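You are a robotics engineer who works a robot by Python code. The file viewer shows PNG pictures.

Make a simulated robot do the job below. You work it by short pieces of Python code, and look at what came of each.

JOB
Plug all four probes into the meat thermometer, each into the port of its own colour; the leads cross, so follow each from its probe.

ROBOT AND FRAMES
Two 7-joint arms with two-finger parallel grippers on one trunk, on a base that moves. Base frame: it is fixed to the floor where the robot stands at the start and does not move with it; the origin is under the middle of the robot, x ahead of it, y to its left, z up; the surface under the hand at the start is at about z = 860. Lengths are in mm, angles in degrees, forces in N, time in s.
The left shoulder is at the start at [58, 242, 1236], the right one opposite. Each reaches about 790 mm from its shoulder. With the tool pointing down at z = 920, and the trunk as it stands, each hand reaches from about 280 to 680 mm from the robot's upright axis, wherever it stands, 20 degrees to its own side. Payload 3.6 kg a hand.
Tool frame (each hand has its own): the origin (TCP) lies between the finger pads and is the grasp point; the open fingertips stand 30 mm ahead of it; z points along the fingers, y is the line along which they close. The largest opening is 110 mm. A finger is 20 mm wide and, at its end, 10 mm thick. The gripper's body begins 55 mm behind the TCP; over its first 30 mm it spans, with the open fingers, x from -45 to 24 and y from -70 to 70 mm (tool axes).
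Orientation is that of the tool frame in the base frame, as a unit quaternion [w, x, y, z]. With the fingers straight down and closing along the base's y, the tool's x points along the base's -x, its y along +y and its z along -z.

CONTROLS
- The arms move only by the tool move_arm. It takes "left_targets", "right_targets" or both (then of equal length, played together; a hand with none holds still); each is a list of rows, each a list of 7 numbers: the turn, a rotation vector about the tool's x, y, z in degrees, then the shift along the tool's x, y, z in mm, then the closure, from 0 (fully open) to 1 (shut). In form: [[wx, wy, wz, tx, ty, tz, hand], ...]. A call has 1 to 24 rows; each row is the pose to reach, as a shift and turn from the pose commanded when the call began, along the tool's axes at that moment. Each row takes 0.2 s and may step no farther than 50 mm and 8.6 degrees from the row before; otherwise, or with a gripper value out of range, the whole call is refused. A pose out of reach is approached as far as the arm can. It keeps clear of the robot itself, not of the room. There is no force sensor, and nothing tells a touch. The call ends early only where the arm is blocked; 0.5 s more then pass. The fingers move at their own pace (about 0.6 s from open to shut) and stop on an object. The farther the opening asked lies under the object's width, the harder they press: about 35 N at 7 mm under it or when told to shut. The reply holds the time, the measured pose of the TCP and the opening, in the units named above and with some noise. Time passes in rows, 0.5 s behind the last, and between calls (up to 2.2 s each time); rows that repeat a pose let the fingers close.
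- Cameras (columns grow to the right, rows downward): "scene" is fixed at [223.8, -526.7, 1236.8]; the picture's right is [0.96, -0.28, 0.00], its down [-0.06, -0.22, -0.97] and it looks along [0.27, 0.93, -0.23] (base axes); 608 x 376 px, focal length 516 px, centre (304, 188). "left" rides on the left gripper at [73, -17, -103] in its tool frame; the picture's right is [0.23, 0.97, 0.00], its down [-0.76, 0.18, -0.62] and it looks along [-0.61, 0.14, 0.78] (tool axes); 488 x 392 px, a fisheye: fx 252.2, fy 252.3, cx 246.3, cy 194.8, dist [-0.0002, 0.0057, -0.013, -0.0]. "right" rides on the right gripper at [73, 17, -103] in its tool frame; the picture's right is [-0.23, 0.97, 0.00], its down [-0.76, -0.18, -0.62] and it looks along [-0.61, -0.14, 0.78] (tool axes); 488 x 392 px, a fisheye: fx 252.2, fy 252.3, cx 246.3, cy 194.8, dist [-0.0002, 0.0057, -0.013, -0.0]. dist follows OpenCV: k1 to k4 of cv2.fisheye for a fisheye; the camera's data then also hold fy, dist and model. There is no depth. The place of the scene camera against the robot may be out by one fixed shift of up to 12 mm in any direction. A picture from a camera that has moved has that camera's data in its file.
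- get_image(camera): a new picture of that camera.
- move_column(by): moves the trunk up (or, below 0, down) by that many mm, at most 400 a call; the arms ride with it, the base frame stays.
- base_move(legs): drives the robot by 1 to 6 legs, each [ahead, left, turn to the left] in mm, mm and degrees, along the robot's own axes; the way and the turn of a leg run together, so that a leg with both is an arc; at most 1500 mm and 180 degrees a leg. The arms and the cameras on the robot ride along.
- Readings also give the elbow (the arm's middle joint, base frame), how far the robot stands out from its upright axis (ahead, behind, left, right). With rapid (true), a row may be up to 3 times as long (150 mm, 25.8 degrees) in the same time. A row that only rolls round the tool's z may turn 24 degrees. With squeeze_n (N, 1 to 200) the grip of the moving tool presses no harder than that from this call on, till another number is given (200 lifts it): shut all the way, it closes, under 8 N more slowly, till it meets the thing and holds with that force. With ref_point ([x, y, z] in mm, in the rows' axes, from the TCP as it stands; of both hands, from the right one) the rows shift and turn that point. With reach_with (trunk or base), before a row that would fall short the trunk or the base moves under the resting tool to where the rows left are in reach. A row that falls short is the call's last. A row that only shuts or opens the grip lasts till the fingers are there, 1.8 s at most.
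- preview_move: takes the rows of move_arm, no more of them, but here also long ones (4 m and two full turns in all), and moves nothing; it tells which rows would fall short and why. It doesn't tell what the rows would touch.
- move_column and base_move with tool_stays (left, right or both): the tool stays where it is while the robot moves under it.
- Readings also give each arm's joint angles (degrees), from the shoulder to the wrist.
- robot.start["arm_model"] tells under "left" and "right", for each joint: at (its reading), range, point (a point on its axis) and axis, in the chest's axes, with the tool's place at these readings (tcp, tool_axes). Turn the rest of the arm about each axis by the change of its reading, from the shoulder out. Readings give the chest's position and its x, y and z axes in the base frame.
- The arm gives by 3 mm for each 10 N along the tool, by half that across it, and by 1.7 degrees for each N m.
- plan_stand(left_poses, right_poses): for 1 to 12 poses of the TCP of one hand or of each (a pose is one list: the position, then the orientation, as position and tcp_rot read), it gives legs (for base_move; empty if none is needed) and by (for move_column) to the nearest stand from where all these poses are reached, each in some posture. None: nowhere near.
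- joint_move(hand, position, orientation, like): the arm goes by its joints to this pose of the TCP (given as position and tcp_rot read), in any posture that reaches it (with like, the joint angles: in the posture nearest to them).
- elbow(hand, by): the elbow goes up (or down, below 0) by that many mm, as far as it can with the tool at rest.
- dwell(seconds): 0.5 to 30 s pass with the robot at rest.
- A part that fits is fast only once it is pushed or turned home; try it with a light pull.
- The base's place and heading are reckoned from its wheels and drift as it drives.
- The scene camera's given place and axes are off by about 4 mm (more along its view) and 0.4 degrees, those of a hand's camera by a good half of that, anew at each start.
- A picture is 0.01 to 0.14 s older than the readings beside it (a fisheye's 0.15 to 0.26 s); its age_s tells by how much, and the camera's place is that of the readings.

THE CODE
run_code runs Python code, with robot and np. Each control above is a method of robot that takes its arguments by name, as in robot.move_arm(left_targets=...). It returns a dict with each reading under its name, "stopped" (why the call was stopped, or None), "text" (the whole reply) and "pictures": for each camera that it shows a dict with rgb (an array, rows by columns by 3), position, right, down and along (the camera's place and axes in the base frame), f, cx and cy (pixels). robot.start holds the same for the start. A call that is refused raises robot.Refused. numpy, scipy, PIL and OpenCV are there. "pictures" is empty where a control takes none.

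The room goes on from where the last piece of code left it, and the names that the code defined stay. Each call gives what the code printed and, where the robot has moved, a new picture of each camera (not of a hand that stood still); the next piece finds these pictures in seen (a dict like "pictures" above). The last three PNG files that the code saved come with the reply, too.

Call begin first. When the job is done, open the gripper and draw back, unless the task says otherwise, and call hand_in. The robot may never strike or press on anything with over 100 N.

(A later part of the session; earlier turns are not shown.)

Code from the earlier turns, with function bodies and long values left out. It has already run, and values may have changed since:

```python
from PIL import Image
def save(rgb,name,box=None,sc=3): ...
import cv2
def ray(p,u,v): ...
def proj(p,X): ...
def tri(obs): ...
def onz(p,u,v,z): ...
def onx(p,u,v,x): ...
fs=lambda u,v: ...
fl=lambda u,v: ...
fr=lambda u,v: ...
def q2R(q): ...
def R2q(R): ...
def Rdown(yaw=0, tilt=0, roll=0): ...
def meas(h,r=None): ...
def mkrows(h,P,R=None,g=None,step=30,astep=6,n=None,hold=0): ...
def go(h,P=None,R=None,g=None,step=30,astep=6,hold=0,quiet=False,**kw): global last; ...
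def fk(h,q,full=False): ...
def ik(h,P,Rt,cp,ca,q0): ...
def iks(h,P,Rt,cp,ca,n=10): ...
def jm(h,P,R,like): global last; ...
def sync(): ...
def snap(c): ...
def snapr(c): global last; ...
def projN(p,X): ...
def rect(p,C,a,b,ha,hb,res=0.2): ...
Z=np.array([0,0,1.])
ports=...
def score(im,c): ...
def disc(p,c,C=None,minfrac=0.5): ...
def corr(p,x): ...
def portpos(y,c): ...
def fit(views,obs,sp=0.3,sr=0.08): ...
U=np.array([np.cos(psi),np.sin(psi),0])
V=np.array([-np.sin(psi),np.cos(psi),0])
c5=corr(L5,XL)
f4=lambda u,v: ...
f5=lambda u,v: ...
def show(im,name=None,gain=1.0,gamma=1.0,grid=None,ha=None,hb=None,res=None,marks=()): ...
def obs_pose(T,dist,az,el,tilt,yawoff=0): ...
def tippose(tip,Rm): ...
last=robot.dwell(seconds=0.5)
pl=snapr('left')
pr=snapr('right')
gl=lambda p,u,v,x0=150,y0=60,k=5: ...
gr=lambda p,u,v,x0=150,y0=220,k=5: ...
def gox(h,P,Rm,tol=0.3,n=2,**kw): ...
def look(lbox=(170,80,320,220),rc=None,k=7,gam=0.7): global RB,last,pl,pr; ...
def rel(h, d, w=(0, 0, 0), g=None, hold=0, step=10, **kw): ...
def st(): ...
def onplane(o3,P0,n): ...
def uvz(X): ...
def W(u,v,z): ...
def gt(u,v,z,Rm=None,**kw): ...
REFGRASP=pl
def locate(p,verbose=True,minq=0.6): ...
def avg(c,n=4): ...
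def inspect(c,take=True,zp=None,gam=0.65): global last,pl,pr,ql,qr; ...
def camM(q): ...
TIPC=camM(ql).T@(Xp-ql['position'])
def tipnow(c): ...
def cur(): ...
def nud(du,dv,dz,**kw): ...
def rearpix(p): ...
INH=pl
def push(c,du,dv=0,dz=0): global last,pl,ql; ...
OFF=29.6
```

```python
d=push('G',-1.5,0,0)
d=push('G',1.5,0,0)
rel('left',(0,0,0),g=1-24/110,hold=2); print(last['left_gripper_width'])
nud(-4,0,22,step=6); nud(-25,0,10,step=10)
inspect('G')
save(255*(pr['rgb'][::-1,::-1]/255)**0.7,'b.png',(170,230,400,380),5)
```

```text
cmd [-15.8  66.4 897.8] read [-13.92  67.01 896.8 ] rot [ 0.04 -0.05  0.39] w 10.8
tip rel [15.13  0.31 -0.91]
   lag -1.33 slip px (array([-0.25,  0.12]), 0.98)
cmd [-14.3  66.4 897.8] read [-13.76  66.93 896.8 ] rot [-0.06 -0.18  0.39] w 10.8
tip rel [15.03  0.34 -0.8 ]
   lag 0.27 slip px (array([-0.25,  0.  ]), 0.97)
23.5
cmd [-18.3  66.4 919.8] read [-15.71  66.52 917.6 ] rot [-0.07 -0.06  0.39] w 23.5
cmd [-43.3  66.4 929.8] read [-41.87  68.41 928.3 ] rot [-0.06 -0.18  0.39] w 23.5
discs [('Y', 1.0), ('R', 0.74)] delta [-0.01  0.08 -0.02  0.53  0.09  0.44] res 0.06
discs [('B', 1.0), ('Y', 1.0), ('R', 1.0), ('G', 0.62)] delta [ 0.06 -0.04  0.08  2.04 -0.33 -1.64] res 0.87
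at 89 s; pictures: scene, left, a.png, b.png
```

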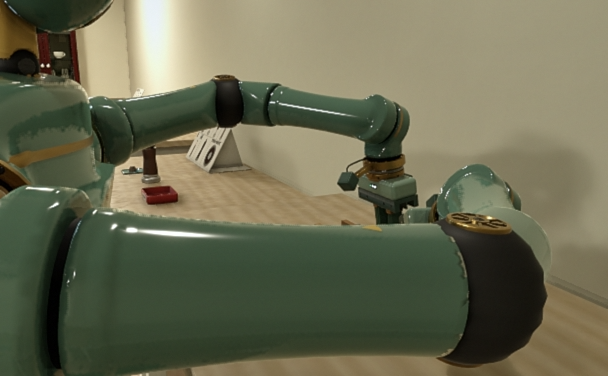

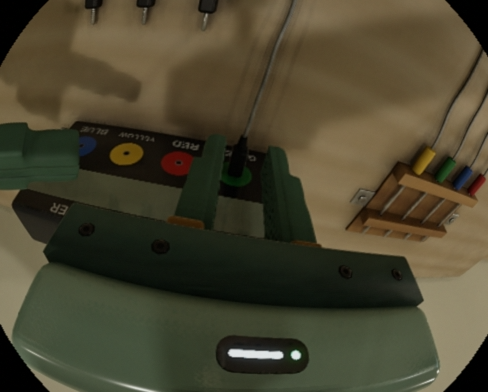

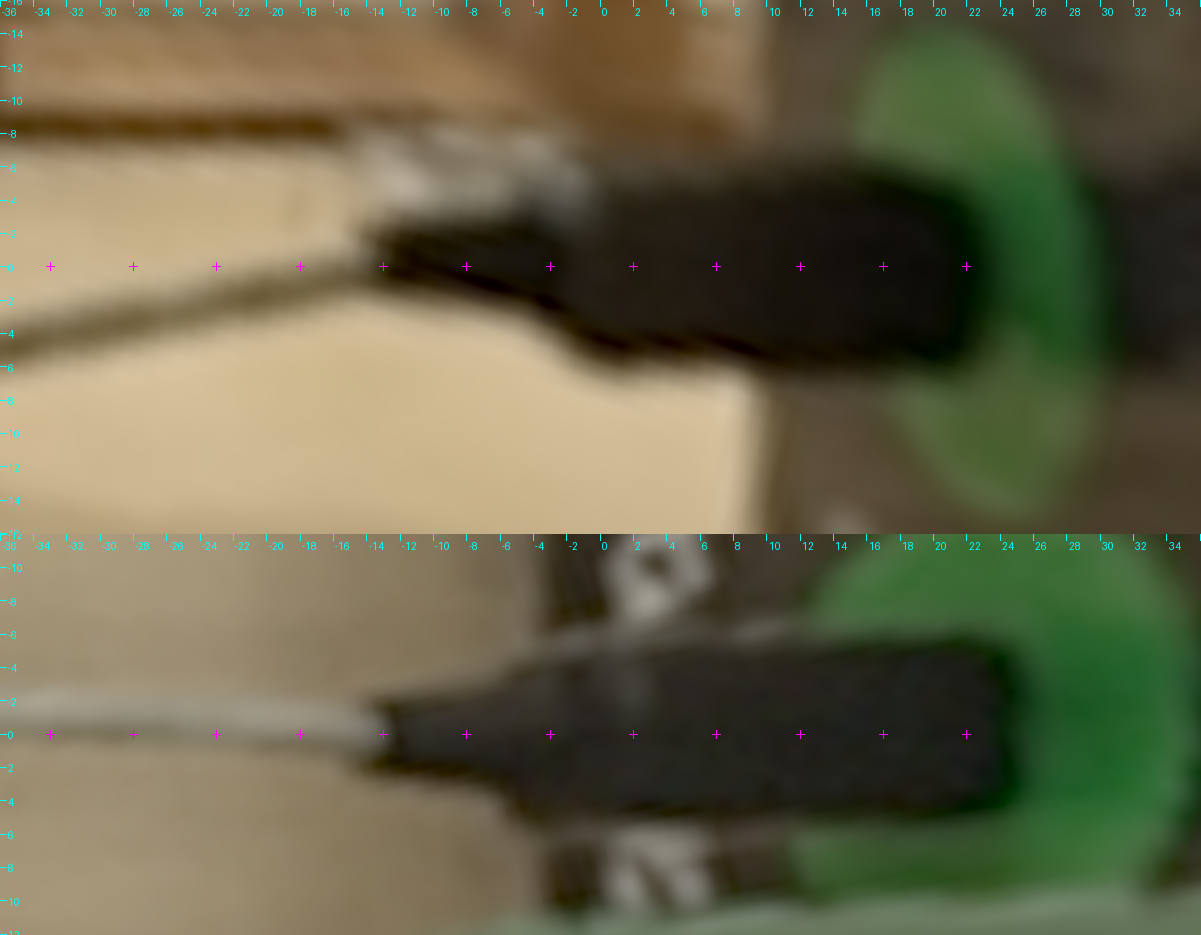

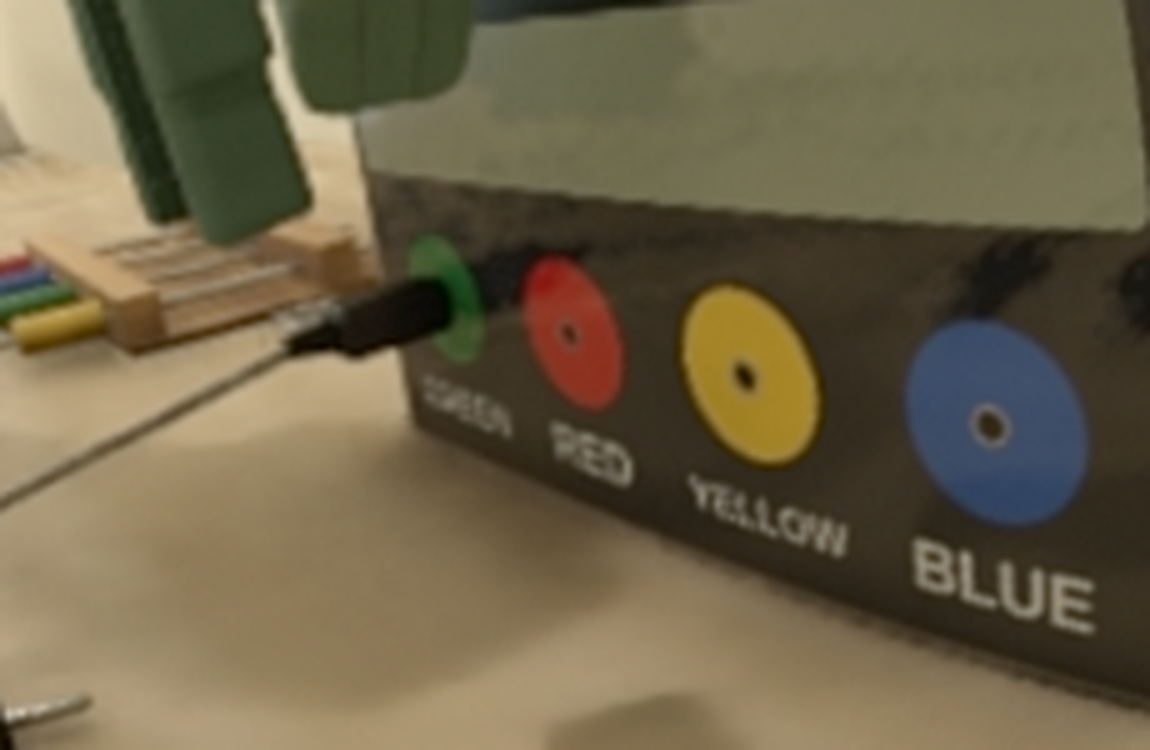

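```python
gt(-110,66,945,step=15)
P,Rm,cam=obs_pose(W(0,67,899),262,1.5,21,58,15); print(uvz(P),uvz(P+30*Rm[:,2]),uvz(cam))
for x in(-45,24):
    for y in(-70,70): print(uvz(P+Rm@[x,y,-55]))
rows,_=mkrows('right',P,Rm,step=15); pv=robot.preview_move(right_targets=rows)['text']; print(pv)
if pv.startswith('every'):
    rel('right',(0,0,24)); go('right',P,Rm,step=15)
    last=robot.dwell(seconds=0.5); pr=avg('right')
    im,_,_=rect(pr,ports['G']-15*U,U,-Z,30,20,0.06); show(im,'a.png',1.1,0.65,2,30,20,0.06)
```

```text
cmd [-110   66  945] read [-107.2    66.62  942.8 ] rot [-0.07 -0.06  0.39] w 23.5
[ -19.29  -50.99 1000.22] [-25.23 -26.26 984.32] [  -6.4  -177.51  992.89]
[  54.09  -56.82 1067.53]
[ -82.04  -89.5  1067.53]
[  62.63  -92.37 1009.01]
[ -73.5  -125.06 1009.01]
right hand would fall short: row 5, 6 (row 5: the arm is stretched; short by 9.0 mm and 7.0 degrees; the last pose is in reach with the trunk moved by -150.0 mm; with reach_with the robot looks for a place from which the rows are in reach)
at 90 s; pictures: scene, left
```

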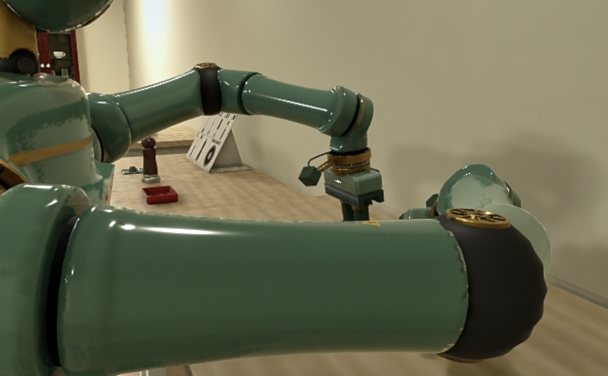

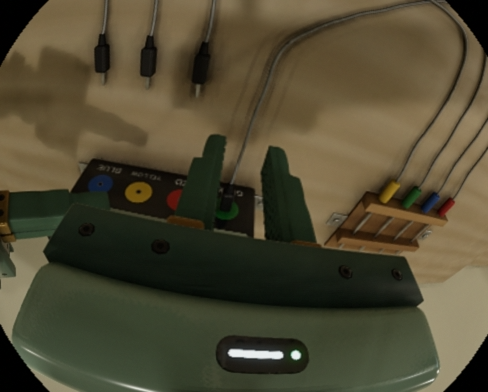

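```python
for uv in[(10,163),(50,172),(400,241),(440,245)]: print('back edge',uvz(onz(c5,*uv,861)))
P,Rm,cam=obs_pose(W(0,67,899),262,1.5,25,54,-14); print(uvz(P),uvz(P+30*Rm[:,2]),uvz(cam))
for x in(-45,24):
    for y in(-70,70): print(uvz(P+Rm@[x,y,-55]))
rows,_=mkrows('right',P,Rm,step=15); pv=robot.preview_move(right_targets=rows)['text']; print(pv)
if pv.startswith('every'):
    rel('right',(0,0,35)); go('right',P,Rm,step=15)
    last=robot.dwell(seconds=0.5); pr=avg('right')
    im,_,_=rect(pr,ports['G']-15*U,U,-Z,30,20,0.06); show(im,'a.png',1.1,0.65,2,30,20,0.06)
```

```text
back edge [ 205.84 -471.64  861.  ]
back edge [ 205.96 -343.32  861.  ]
back edge [241.32 434.42 861.  ]
back edge [229.36 594.19 861.  ]
[  43.9   -53.27 1008.24] [ 50.39 -29.88 990.61] [  -6.22 -170.37 1009.73]
[ 106.53  -89.36 1076.98]
[ -28.38  -51.95 1076.98]
[  95.69 -128.45 1021.15]
[ -39.21  -91.03 1021.15]
right hand would fall short: row 6, 7, 8 (row 6: the arm is stretched; short by 4.0 mm and 0.0 degrees; the last pose is in reach with the trunk moved by -100.0 mm; with reach_with the robot looks for a place from which the rows are in reach)
at 90 s; pictures: scene
```

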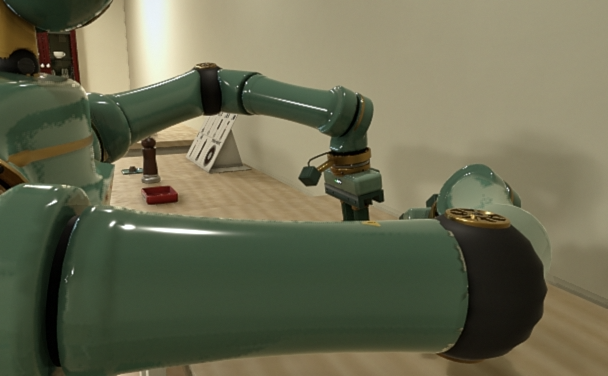

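```python
def watch(c,dist=255):
    P,Rm,cam=obs_pose(ports[c],dist,27,16,58,8)
    rows,_=mkrows('right',P,Rm,step=15); pv=robot.preview_move(right_targets=rows)['text']; print(pv)
    if pv.startswith('every'): go('right',P,Rm,step=15)
watch('Y')
gt(-125,22.5,925,step=15)
last=robot.dwell(seconds=0.5); pl=avg('left'); 
def topview(p,uc,vc,z=866,name='a.png',ha=40,hb=35):
    im,_,_=rect(p,W(uc,vc,z),-V,-U,ha,hb,0.08); show(im,name,1.2,0.6,5,ha,hb,0.08,marks=[(0,k) for k in range(-30,31,10)])
ql=locate(pl); topview(ql,-120,22.5)
save(255*(pl['rgb']/255)**0.7,'b.png',(0,0,488,260),2.5)
```

```text
every row is in reach
right at [617.   53.7 977.3] err [0.28 1.68 0.69] rot err [-0.04  0.29 -0.16] w 0.0 t 91.7
cmd [-125.    22.5  925. ] read [-122.42   22.61  923.3 ] rot [ 0.03 -0.05  0.51] w 23.5
no discs
at 93 s; pictures: scene, right, left, a.png, b.png
```

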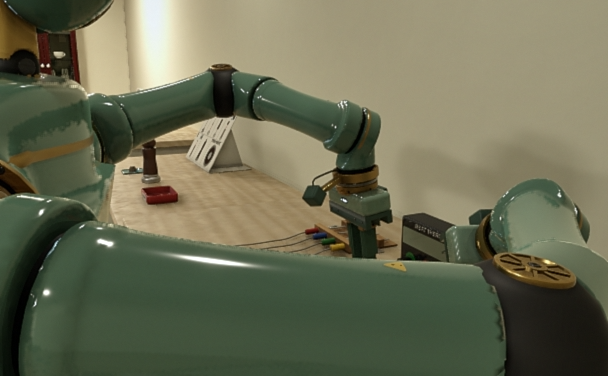

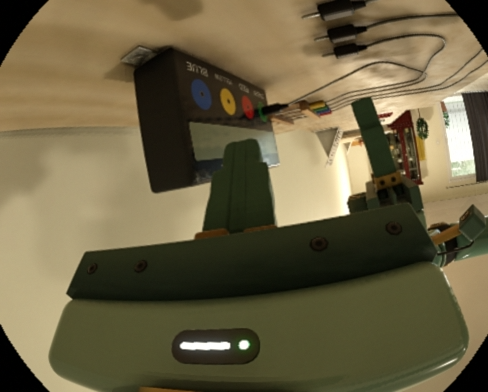

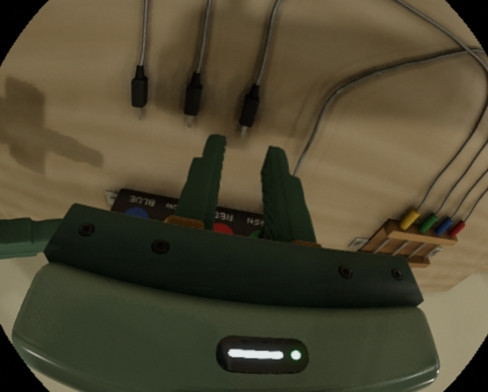

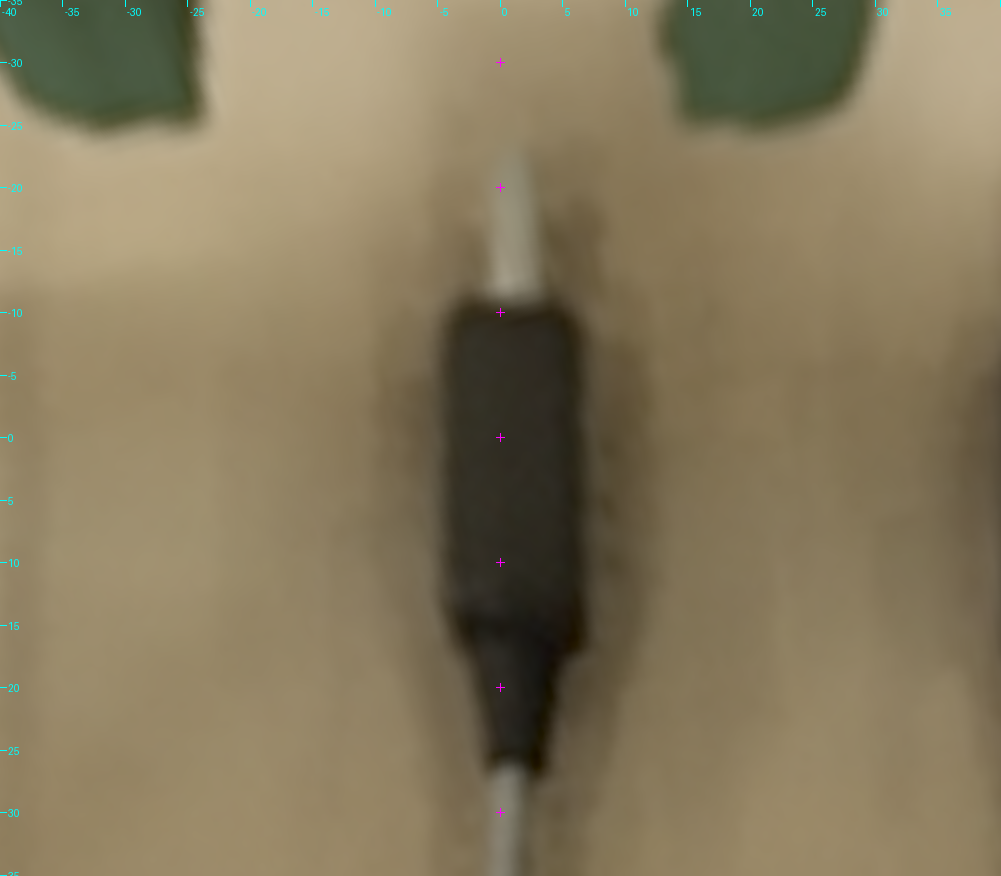

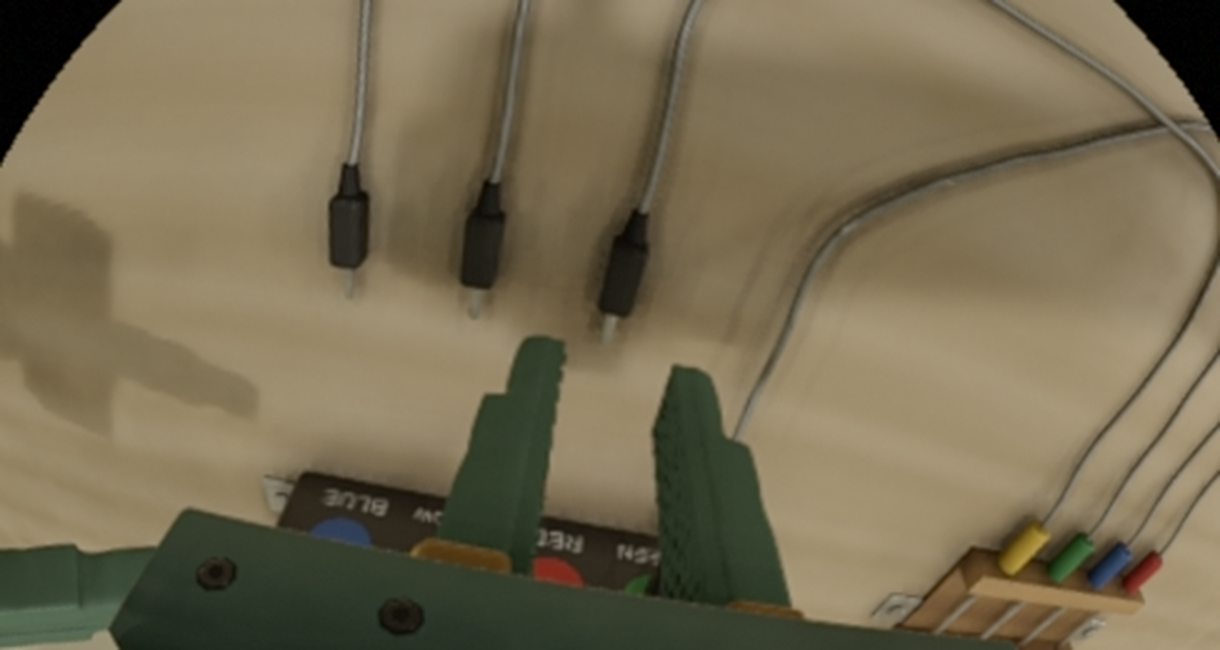

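```python
def pregrasp(u,v,Rm=None):
    global pl,last
    gt(u,v,880,Rm,g=1-26/110,hold=1,step=12); gt(u,v,863.2,step=5)
    last=robot.dwell(seconds=0.5); pl=avg('left',2)
    cmpgrasp()
def cmpgrasp(ref=None):
    ref=ref or REFGRASP
    g=lambda p:np.array(Image.fromarray((255*(np.asarray(p['rgb'])/255.)**0.65).astype(np.uint8)).crop((205,105,290,205)).resize((680,800),Image.LANCZOS))
    Image.fromarray(np.hstack([g(ref),g(pl)])).save('a.png')
    a=cv2.resize(np.asarray(pl['rgb'],np.float32).mean(2)[108:160,232:272],None,fx=8,fy=8,interpolation=cv2.INTER_CUBIC)
    t=cv2.resize(np.asarray(ref['rgb'],np.float32).mean(2)[120:142,243:262],None,fx=8,fy=8,interpolation=cv2.INTER_CUBIC)
    m=cv2.matchTemplate(a,t,cv2.TM_CCOEFF_NORMED); j,i=np.unravel_index(m.argmax(),m.shape)
    print('rear shift px',i/8-11,j/8-12,m.max())
pregrasp(-125,23)
```

```text
cmd [-125   23  880] read [-123.42   23.    878.79] rot [-0.08  0.05  0.39] w 25.7
cmd [-125.    23.   863.2] read [-123.91   21.87  861.59] rot [-0.08  0.05  0.39] w 25.7
rear shift px -1.625 0.625 0.98559654
at 96 s; pictures: scene, left, a.png
```

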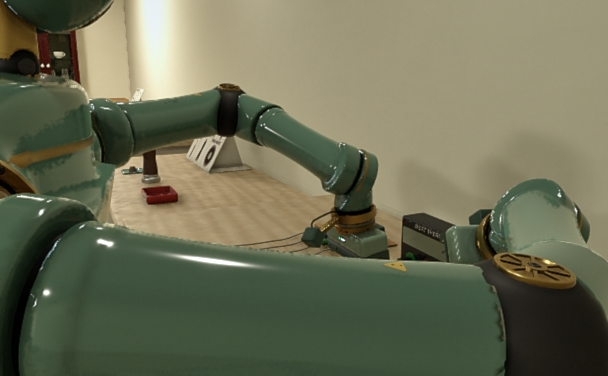

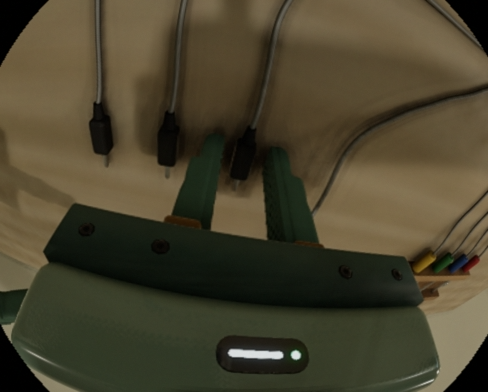

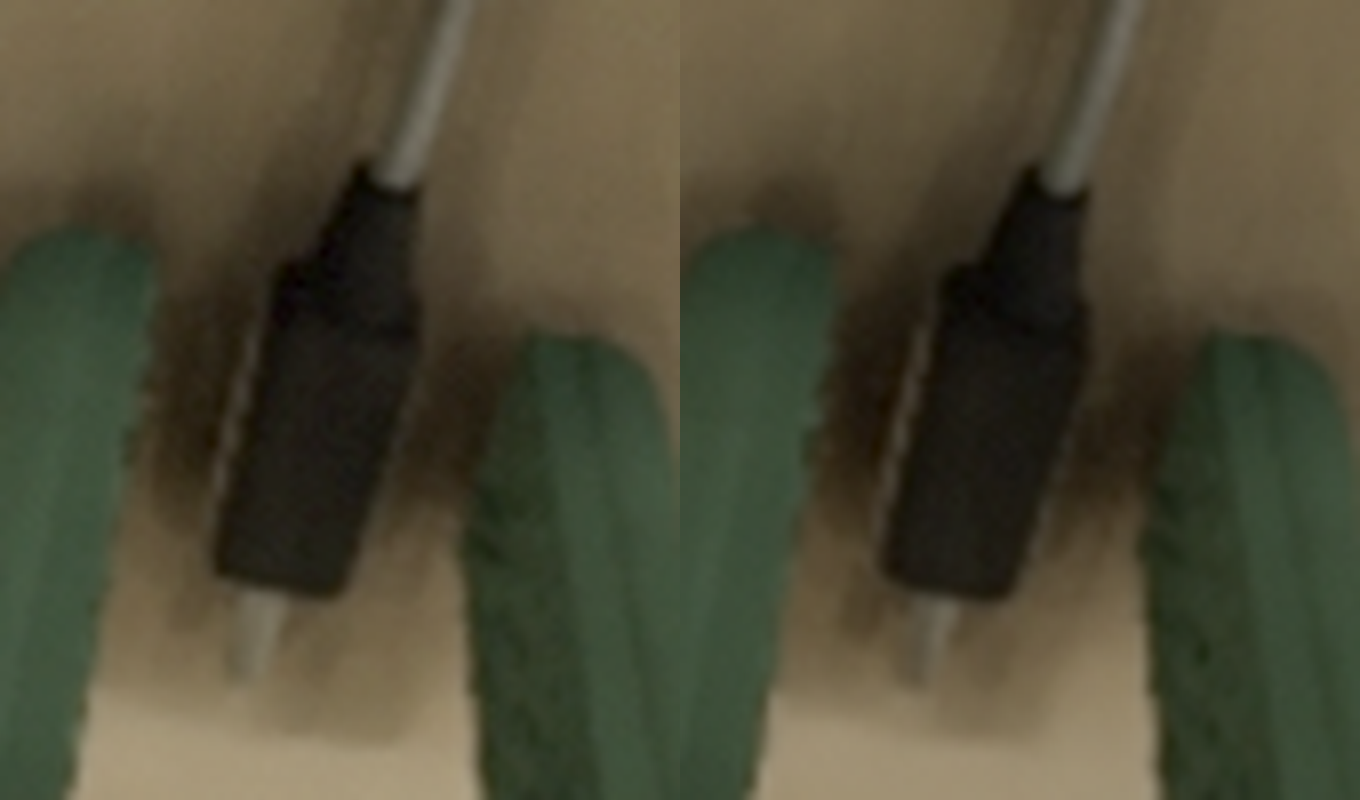

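```python
def grip():
    rel('left',(0,0,0),g=1.0,squeeze_n=7); print(last['left_gripper_width'])
    rel('left',(0,0,0),g=1.0,hold=2,squeeze_n=200); print(last['left_gripper_width'])
grip()
gt(-125,23,897,step=8)
gt(-90,15,897,step=10); gt(-55,-23,897,step=10); gt(-39,-23.2,897.3,step=6)
inspect('Y'); tipnow('Y'); print(rearpix(pl))
save(255*(pl['rgb']/255)**0.7,'b.png',(170,80,320,220),7)
```

```text
11.4
11.0
cmd [-125   23  897] read [-124.01   22.99  895.9 ] rot [-0.29 -0.19  0.37] w 11.0
cmd [-90  15 897] read [-88.16  14.08 896.1 ] rot [-0.18 -0.18  0.38] w 11.0
cmd [-55 -23 897] read [-54.09 -22.65 897.21] rot [-0.17 -0.3   0.38] w 11.0
cmd [-39.  -23.2 897.3] read [-37.03 -23.27 896.3 ] rot [-0.28 -0.19  0.26] w 11.0
discs [('B', 1.0), ('G', 0.71)] delta [ 0.03  0.02  0.08  0.85 -0.21  2.69] res 0.18
discs [('B', 0.88), ('Y', 1.0), ('R', 0.62)] delta [ 0.07 -0.02  0.01  1.69 -0.26  0.65] res 1.31
tip rel [-8.64 -0.55 -1.88]
(array([-0.25,  1.62]), 0.99)
at 104 s; pictures: scene, left, a.png, b.png
```

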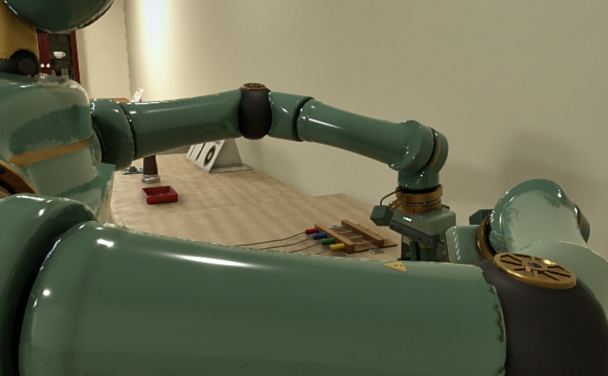

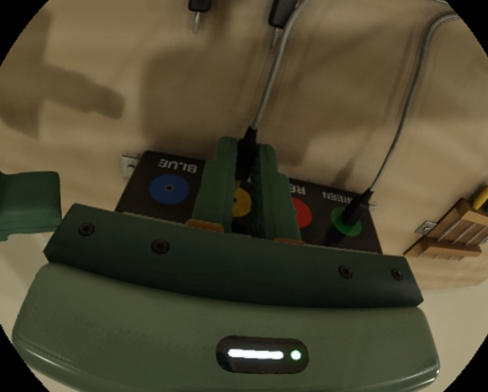

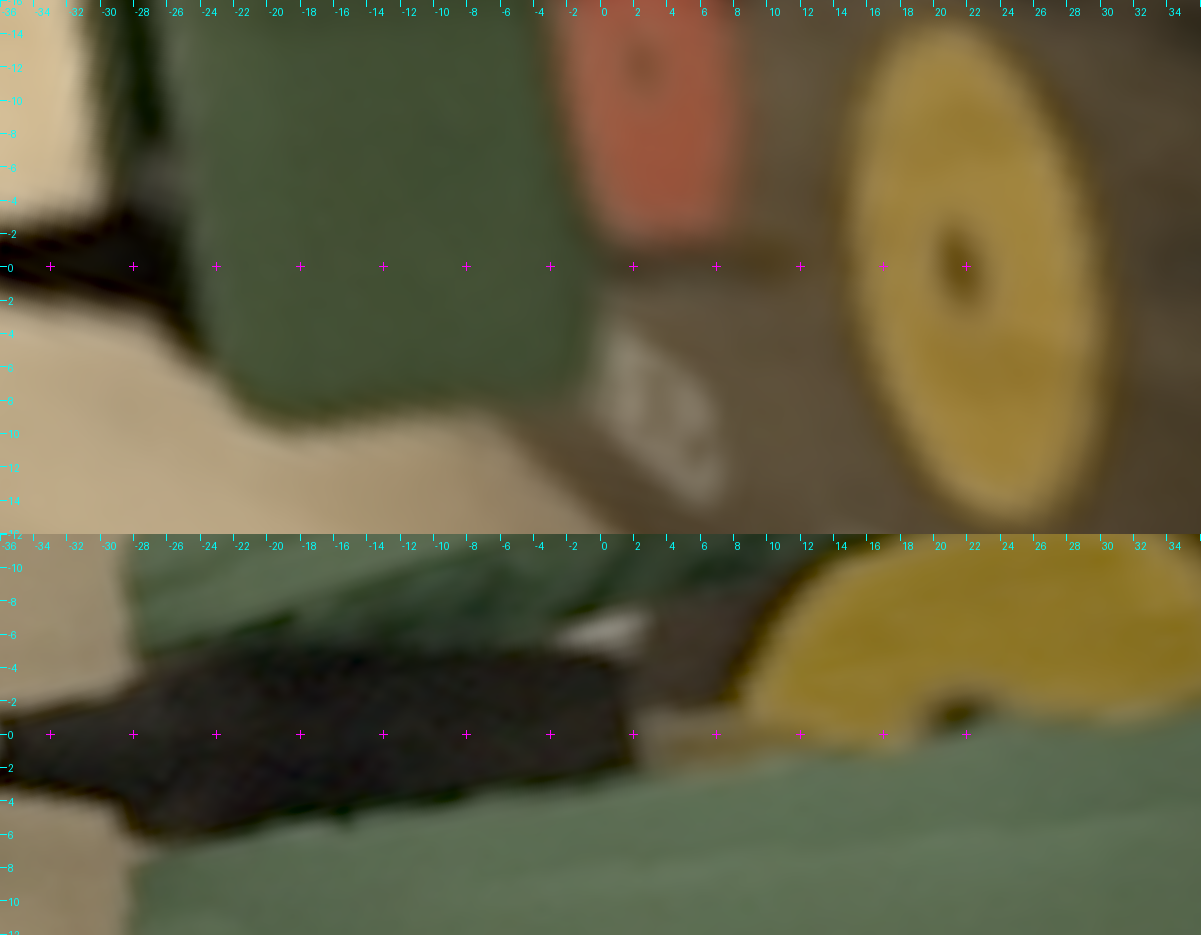

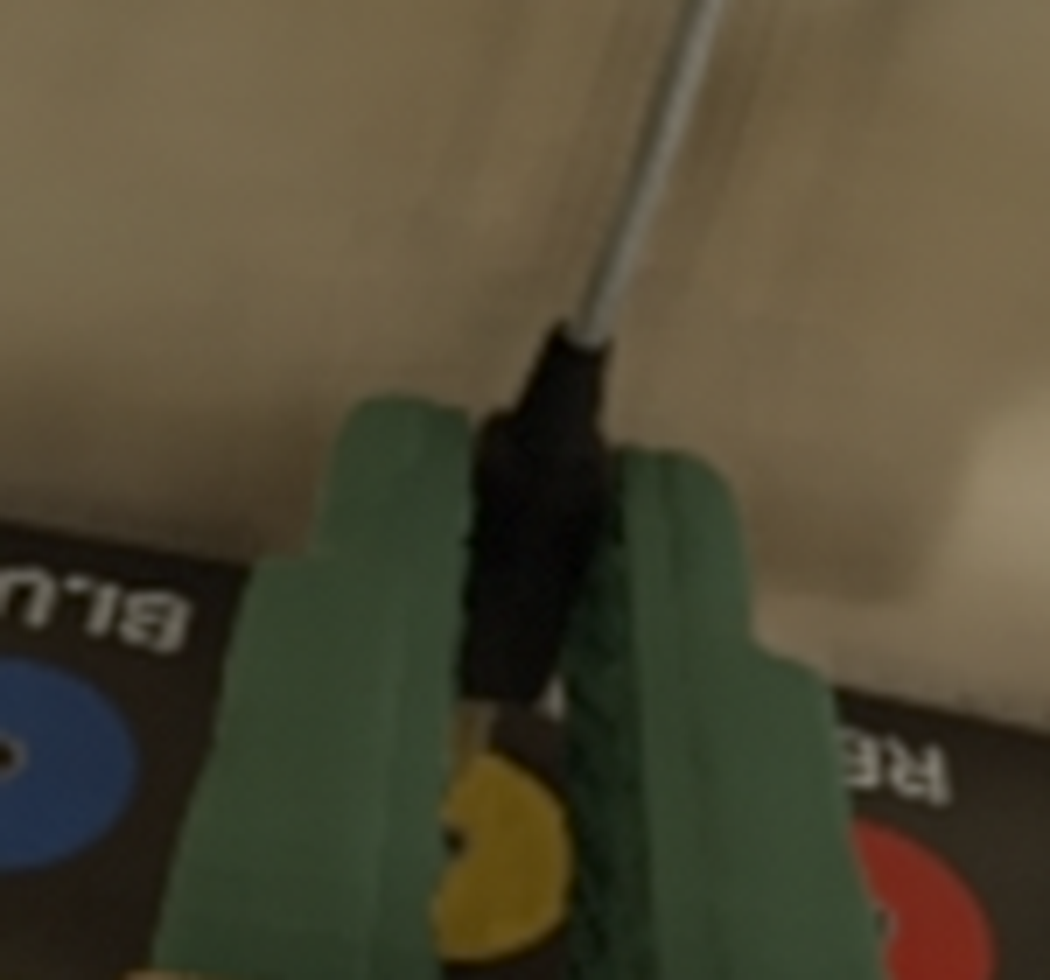

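```python
TIPC0=TIPC+camM(ql).T@(-0.3*V+0.9*Z)   # calibrated on the green plug when seated
INH0=INH
TIPC=TIPC0+camM(ql).T@(0.3*U+0.9*Z); INH=pl
tipnow('Y')
nud(5,1.0,0,step=2)
inspect('Y'); tipnow('Y')
```

```text
tip rel [-8.34 -0.85 -0.08]
cmd [-34.  -22.2 897.3] read [-31.85 -22.5  896.8 ] rot [-0.18 -0.19  0.49] w 11.0
discs [('B', 1.0), ('G', 0.69)] delta [ 0.01 -0.04 -0.05 -0.04  0.04  1.58] res 0.1
discs [('B', 0.92), ('Y', 1.0)] delta [-0.16  0.03  0.18  1.31 -0.82 -0.22] res 0.25
tip rel [-2.81  0.27  0.05]
at 105 s; pictures: scene, left, a.png
```

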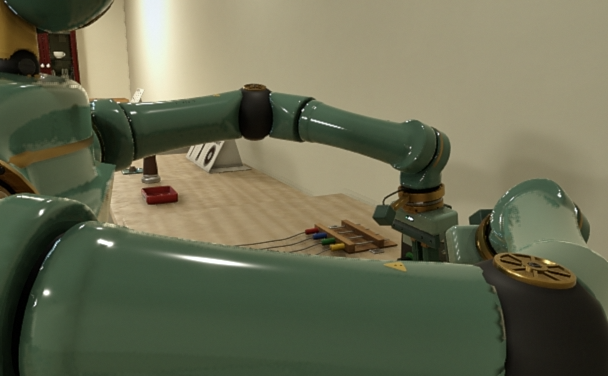

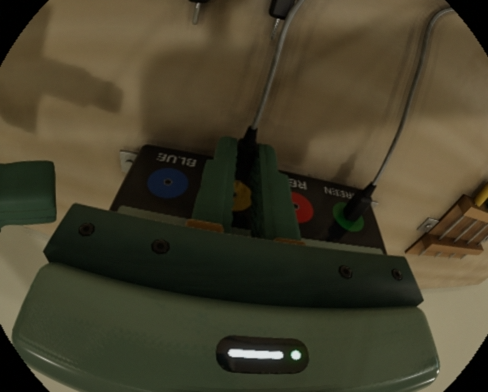

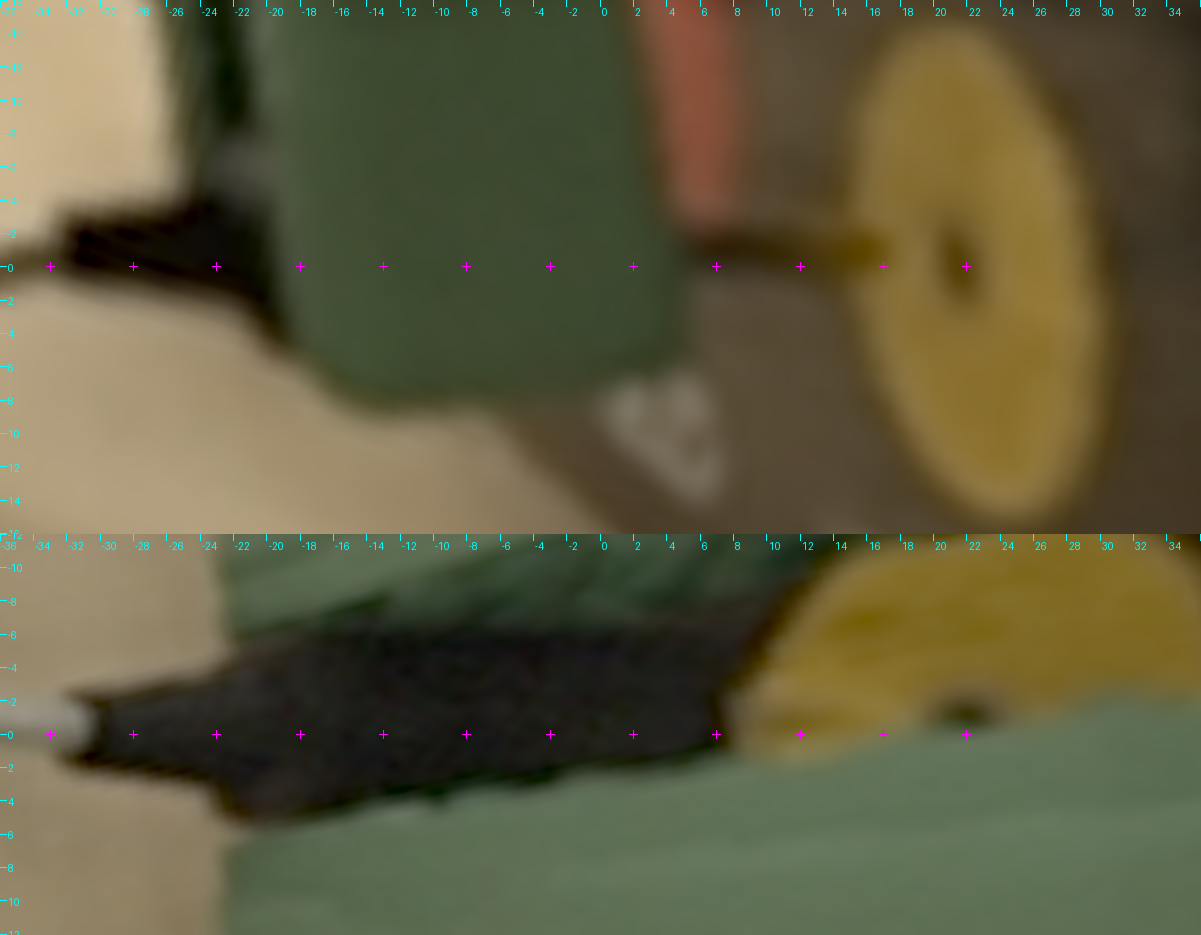

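```python
nud(2.6,-0.15,-0.6,step=2)
inspect('Y'); tipnow('Y')
```

```text
cmd [-31.4  -22.35 896.7 ] read [-29.8  -21.92 894.8 ] rot [-0.19 -0.07  0.49] w 11.0
discs [('B', 1.0), ('G', 0.69)] delta [-0.01  0.08 -0.06  1.41  0.29  2.55] res 0.14
discs [('B', 0.9), ('Y', 0.96)] delta [-0.14  0.04  0.17  1.35 -0.74 -0.12] res 0.21
tip rel [-0.82 -0.11 -0.41]
at 106 s; pictures: scene, a.png
```

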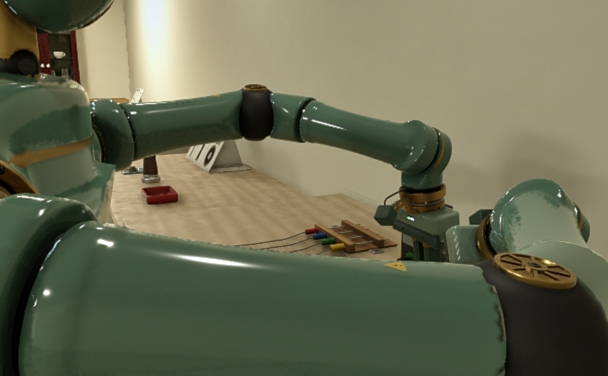

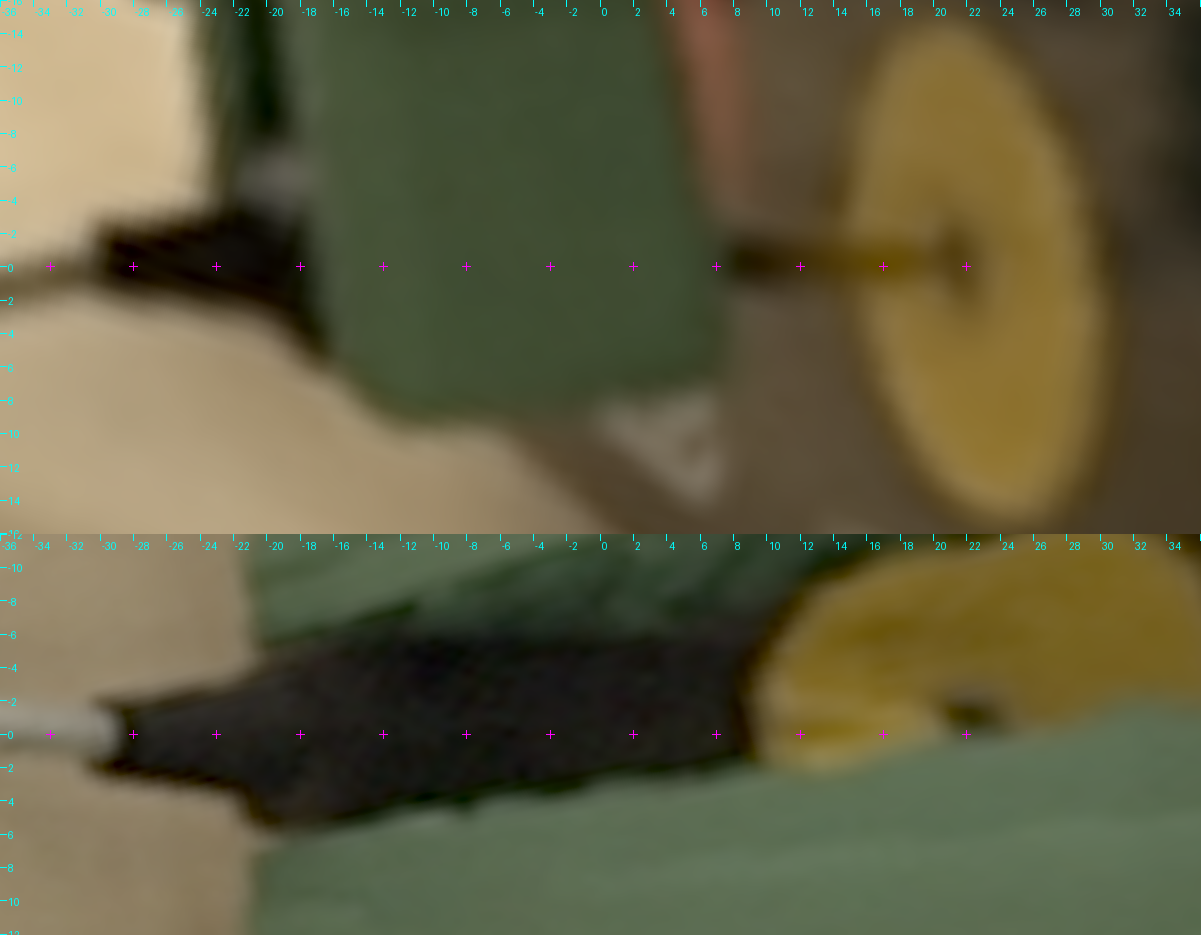

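```python
OFF=30.5
def drive(c):
    for du in(4,3,3,3,3):
        d=push(c,du,0,0.08); lag=cur()[0]+OFF-d[0]; sl,_=rearpix(pl)
        if lag>(2.2 if d[0]<4 else 4.5) or np.abs(sl).max()>1 or last['stopped']: print('halt'); return False
    return True
drive('Y'); inspect('Y')
```

```text
cmd [-27.4  -22.35 896.78] read [-26.92 -21.66 895.8 ] rot [-0.19 -0.07  0.49] w 11.0
tip rel [ 2.4  -0.07  0.28]
   lag 0.7 slip px (array([ 0.  , -0.12]), 0.98)
cmd [-24.4  -22.35 896.86] read [-24.11 -22.35 896.08] rot [-0.42  0.15  0.13] w 11.0
tip rel [ 5.17 -0.08 -0.63]
   lag 0.93 slip px (array([ 0.  , -0.12]), 0.97)
cmd [-21.4  -22.35 896.94] read [-20.5  -22.67 896.2 ] rot [-0.19 -0.07  0.38] w 11.0
tip rel [ 7.78 -0.11 -0.67]
   lag 1.32 slip px (array([-0.12,  0.  ]), 0.96)
cmd [-18.4  -22.35 897.02] read [-20.37 -22.61 895.27] rot [-0.21  0.27  0.38] w 11.0
tip rel [ 9.56 -0.08 -0.61]
   lag 2.54 slip px (array([-0.12, -0.12]), 0.95)
cmd [-15.4  -22.35 897.1 ] read [-14.84 -21.5  895.17] rot [-0.09  0.29  0.26] w 11.0
tip rel [13.05 -0.11 -0.65]
   lag 2.05 slip px (array([-0.25,  0.  ]), 0.94)
discs [('B', 1.0), ('R', 0.76), ('G', 0.71)] delta [-0.03 -0.06  0.04  1.42  0.61  2.05] res 0.47
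code11:27: RuntimeWarning: Mean of empty slice.
  C=C+A[m].mean()*V+B[m].mean()*Z; continue
numpy/_core/_methods.py:144: RuntimeWarning: invalid value encountered in scalar divide
  ret = ret.dtype.type(ret / rcount)
discs [('B', 0.97)] delta [ 0.06  0.16  0.08  1.46 -0.57  0.03] res 0.02
at 114 s; pictures: scene, left, a.png
```

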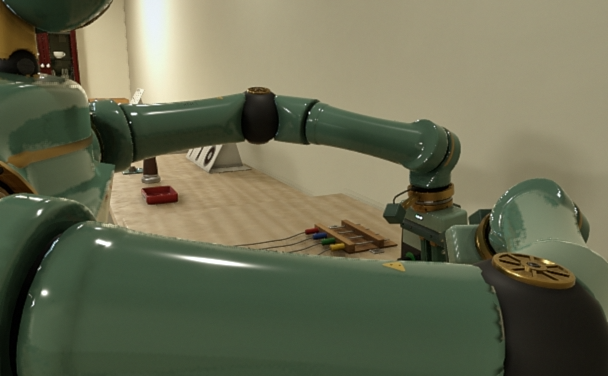

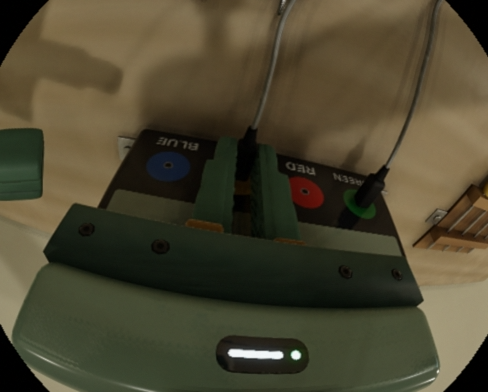

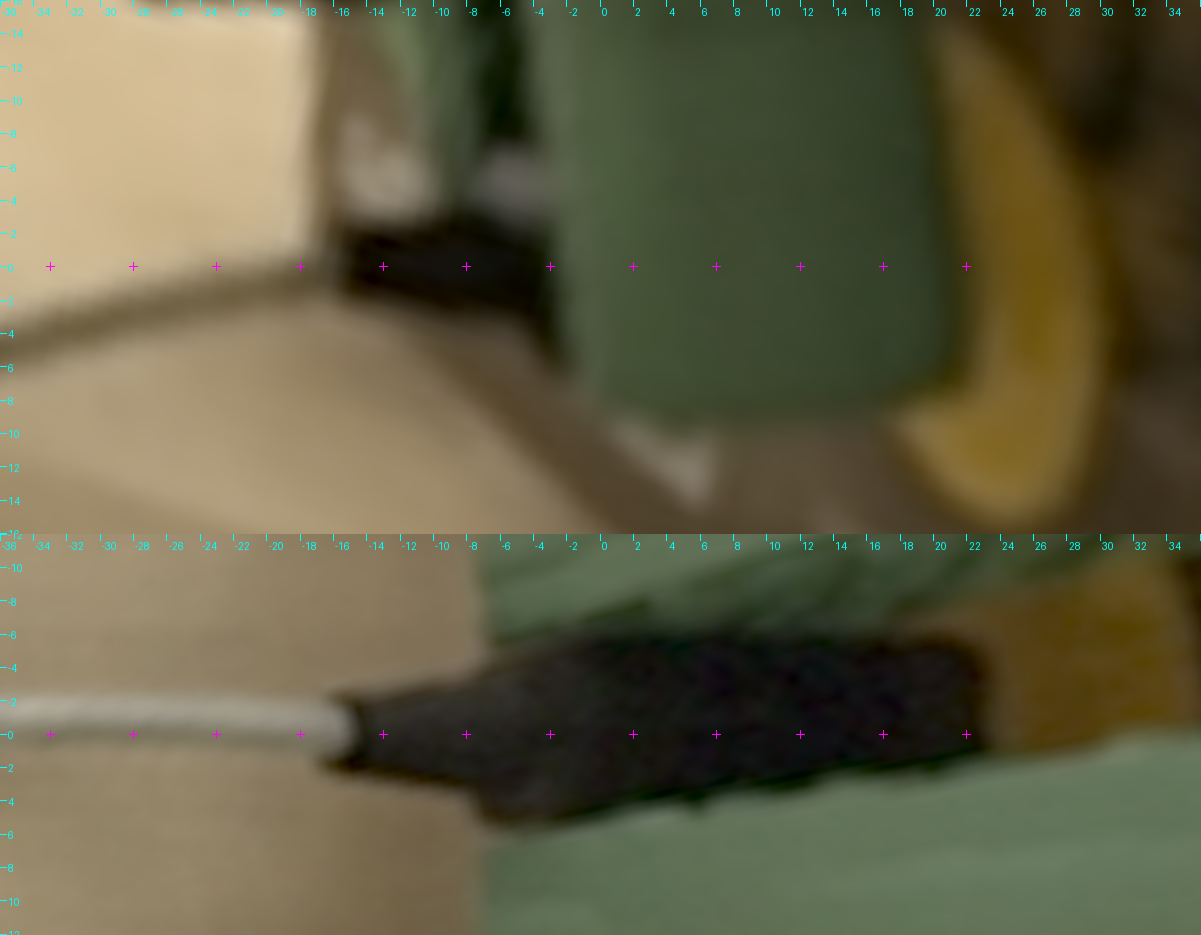

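```python
import warnings; warnings.filterwarnings('ignore')
def seat(c):
    for i in range(6):
        d=push(c,1.6,0,0.08)
        if cur()[0]+OFF-d[0]>5.2 or last['stopped']: break
    lag=cur()[0]+OFF-d[0]
    push(c,-lag); push(c,-1.5); push(c,1.5)
seat('Y'); inspect('Y')
```

```text
cmd [-13.8  -22.35 897.18] read [-15.17 -23.48 896.45] rot [-0.1   0.52  0.15] w 11.0
tip rel [14.28 -0.1  -0.73]
   lag 2.42 slip px (array([-0.25,  0.  ]), 0.93)
cmd [-12.2  -22.35 897.26] read [-13.74 -22.8  895.45] rot [-0.1   0.52  0.15] w 11.0
tip rel [15.25 -0.12 -0.72]
   lag 3.05 slip px (array([-0.25,  0.  ]), 0.93)
cmd [-10.6  -22.35 897.34] read [-13.72 -22.9  895.45] rot [-0.11  0.63  0.15] w 11.0
tip rel [15.28 -0.11 -0.76]
   lag 4.62 slip px (array([-0.25,  0.  ]), 0.93)
cmd [ -9.   -22.35 897.42] read [-13.77 -22.84 895.54] rot [-0.    0.75  0.16] w 11.0
tip rel [15.29 -0.13 -0.77]
   lag 6.21 slip px (array([-0.25,  0.  ]), 0.93)
cmd [-15.21 -22.35 897.42] read [-13.67 -22.89 895.28] rot [-0.08  0.17  0.27] w 11.0
tip rel [15.34 -0.13 -0.72]
   lag -0.05 slip px (array([-0.38,  0.25]), 0.91)
cmd [-16.71 -22.35 897.42] read [-13.67 -22.89 895.28] rot [-0.08  0.17  0.27] w 11.0
tip rel [15.36 -0.11 -0.72]
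   lag -1.57 slip px (array([-0.25,  0.  ]), 0.92)
cmd [-15.21 -22.35 897.42] read [-13.67 -22.89 895.28] rot [-0.08  0.17  0.27] w 11.0
tip rel [15.35 -0.12 -0.71]
   lag -0.07 slip px (array([-0.38,  0.  ]), 0.92)
discs [('B', 1.0), ('R', 0.81), ('G', 0.69)] delta [-0.   -0.06 -0.03  0.99  0.23  2.41] res 0.39
discs [('B', 0.94)] delta [ 0.    0.08  0.04  0.78 -0.08  0.11] res 0.01
at 122 s; pictures: scene, a.png
```

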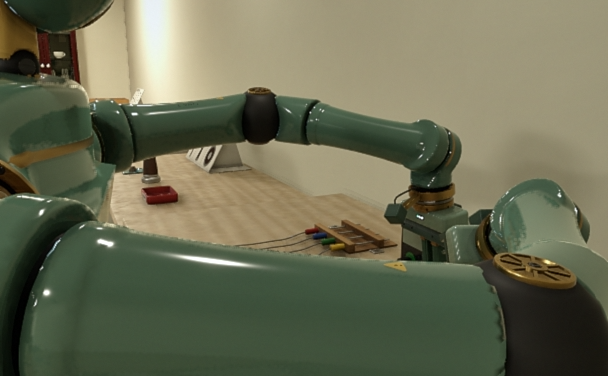

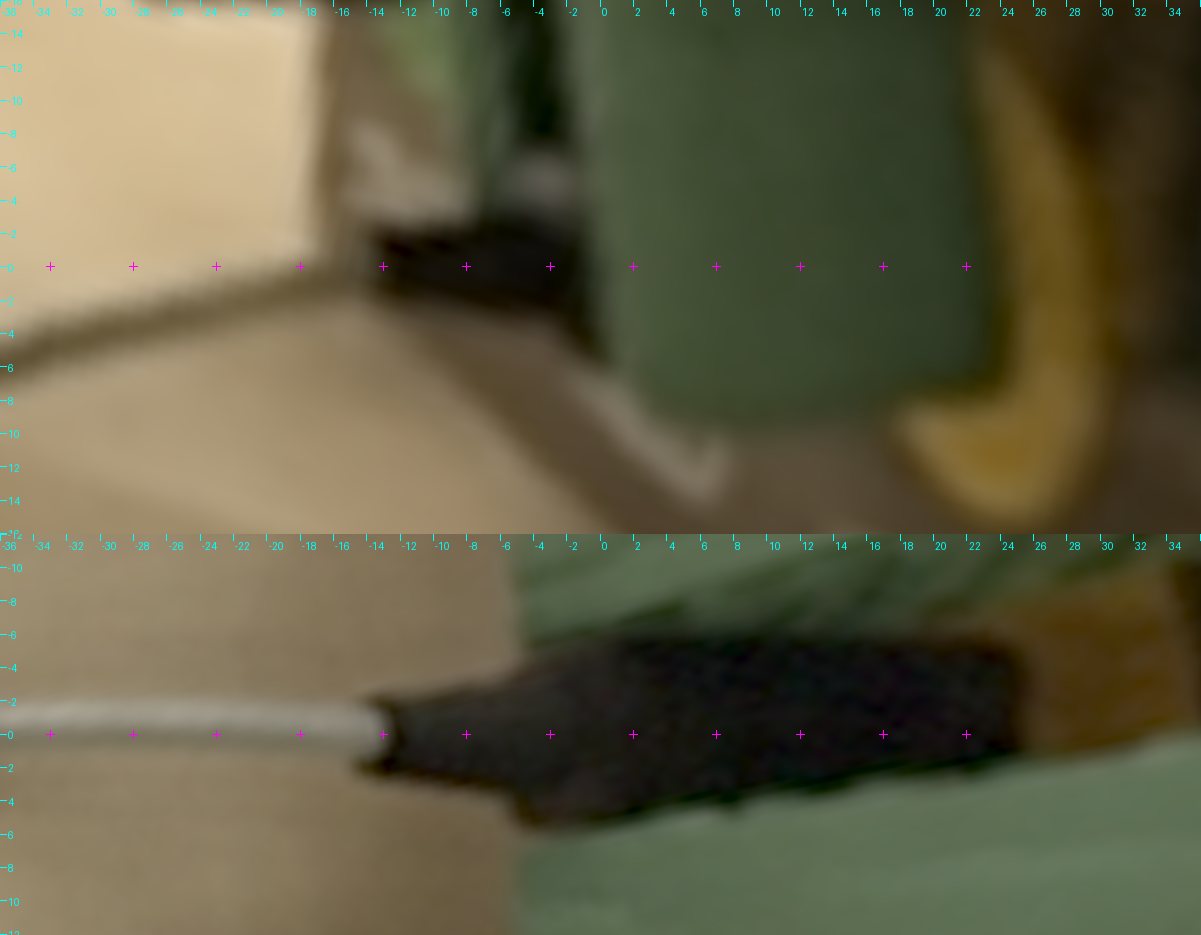

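```python
def release():
    rel('left',(0,0,0),g=1-24/110,hold=2); print(last['left_gripper_width'])
    nud(-4,0,22,step=6); nud(-25,0,10,step=10)
release()
gt(-135,-22.5,925,step=15)
last=robot.dwell(seconds=0.5); pl=avg('left'); pr=avg('right')
topview(pl,-120,-22.5,ha=55,hb=40)
save(255*(pl['rgb']/255)**0.7,'b.png',(0,0,488,260),2.5)
save(255*(pr['rgb'][::-1,::-1]/255)**0.7,'c.png',(60,240,320,392),5)
```

```text
23.7
cmd [-19.21 -22.35 919.42] read [-18.64 -22.31 918.38] rot [-0.08  0.17  0.27] w 23.7
cmd [-44.21 -22.35 929.42] read [-41.88 -21.39 929.68] rot [-0.08  0.17  0.27] w 23.7
cmd [-135.   -22.5  925. ] read [-131.86  -22.16  924.51] rot [ 0.07 -0.28  0.28] w 23.7
at 127 s; pictures: scene, left, a.png, b.png, c.png
```

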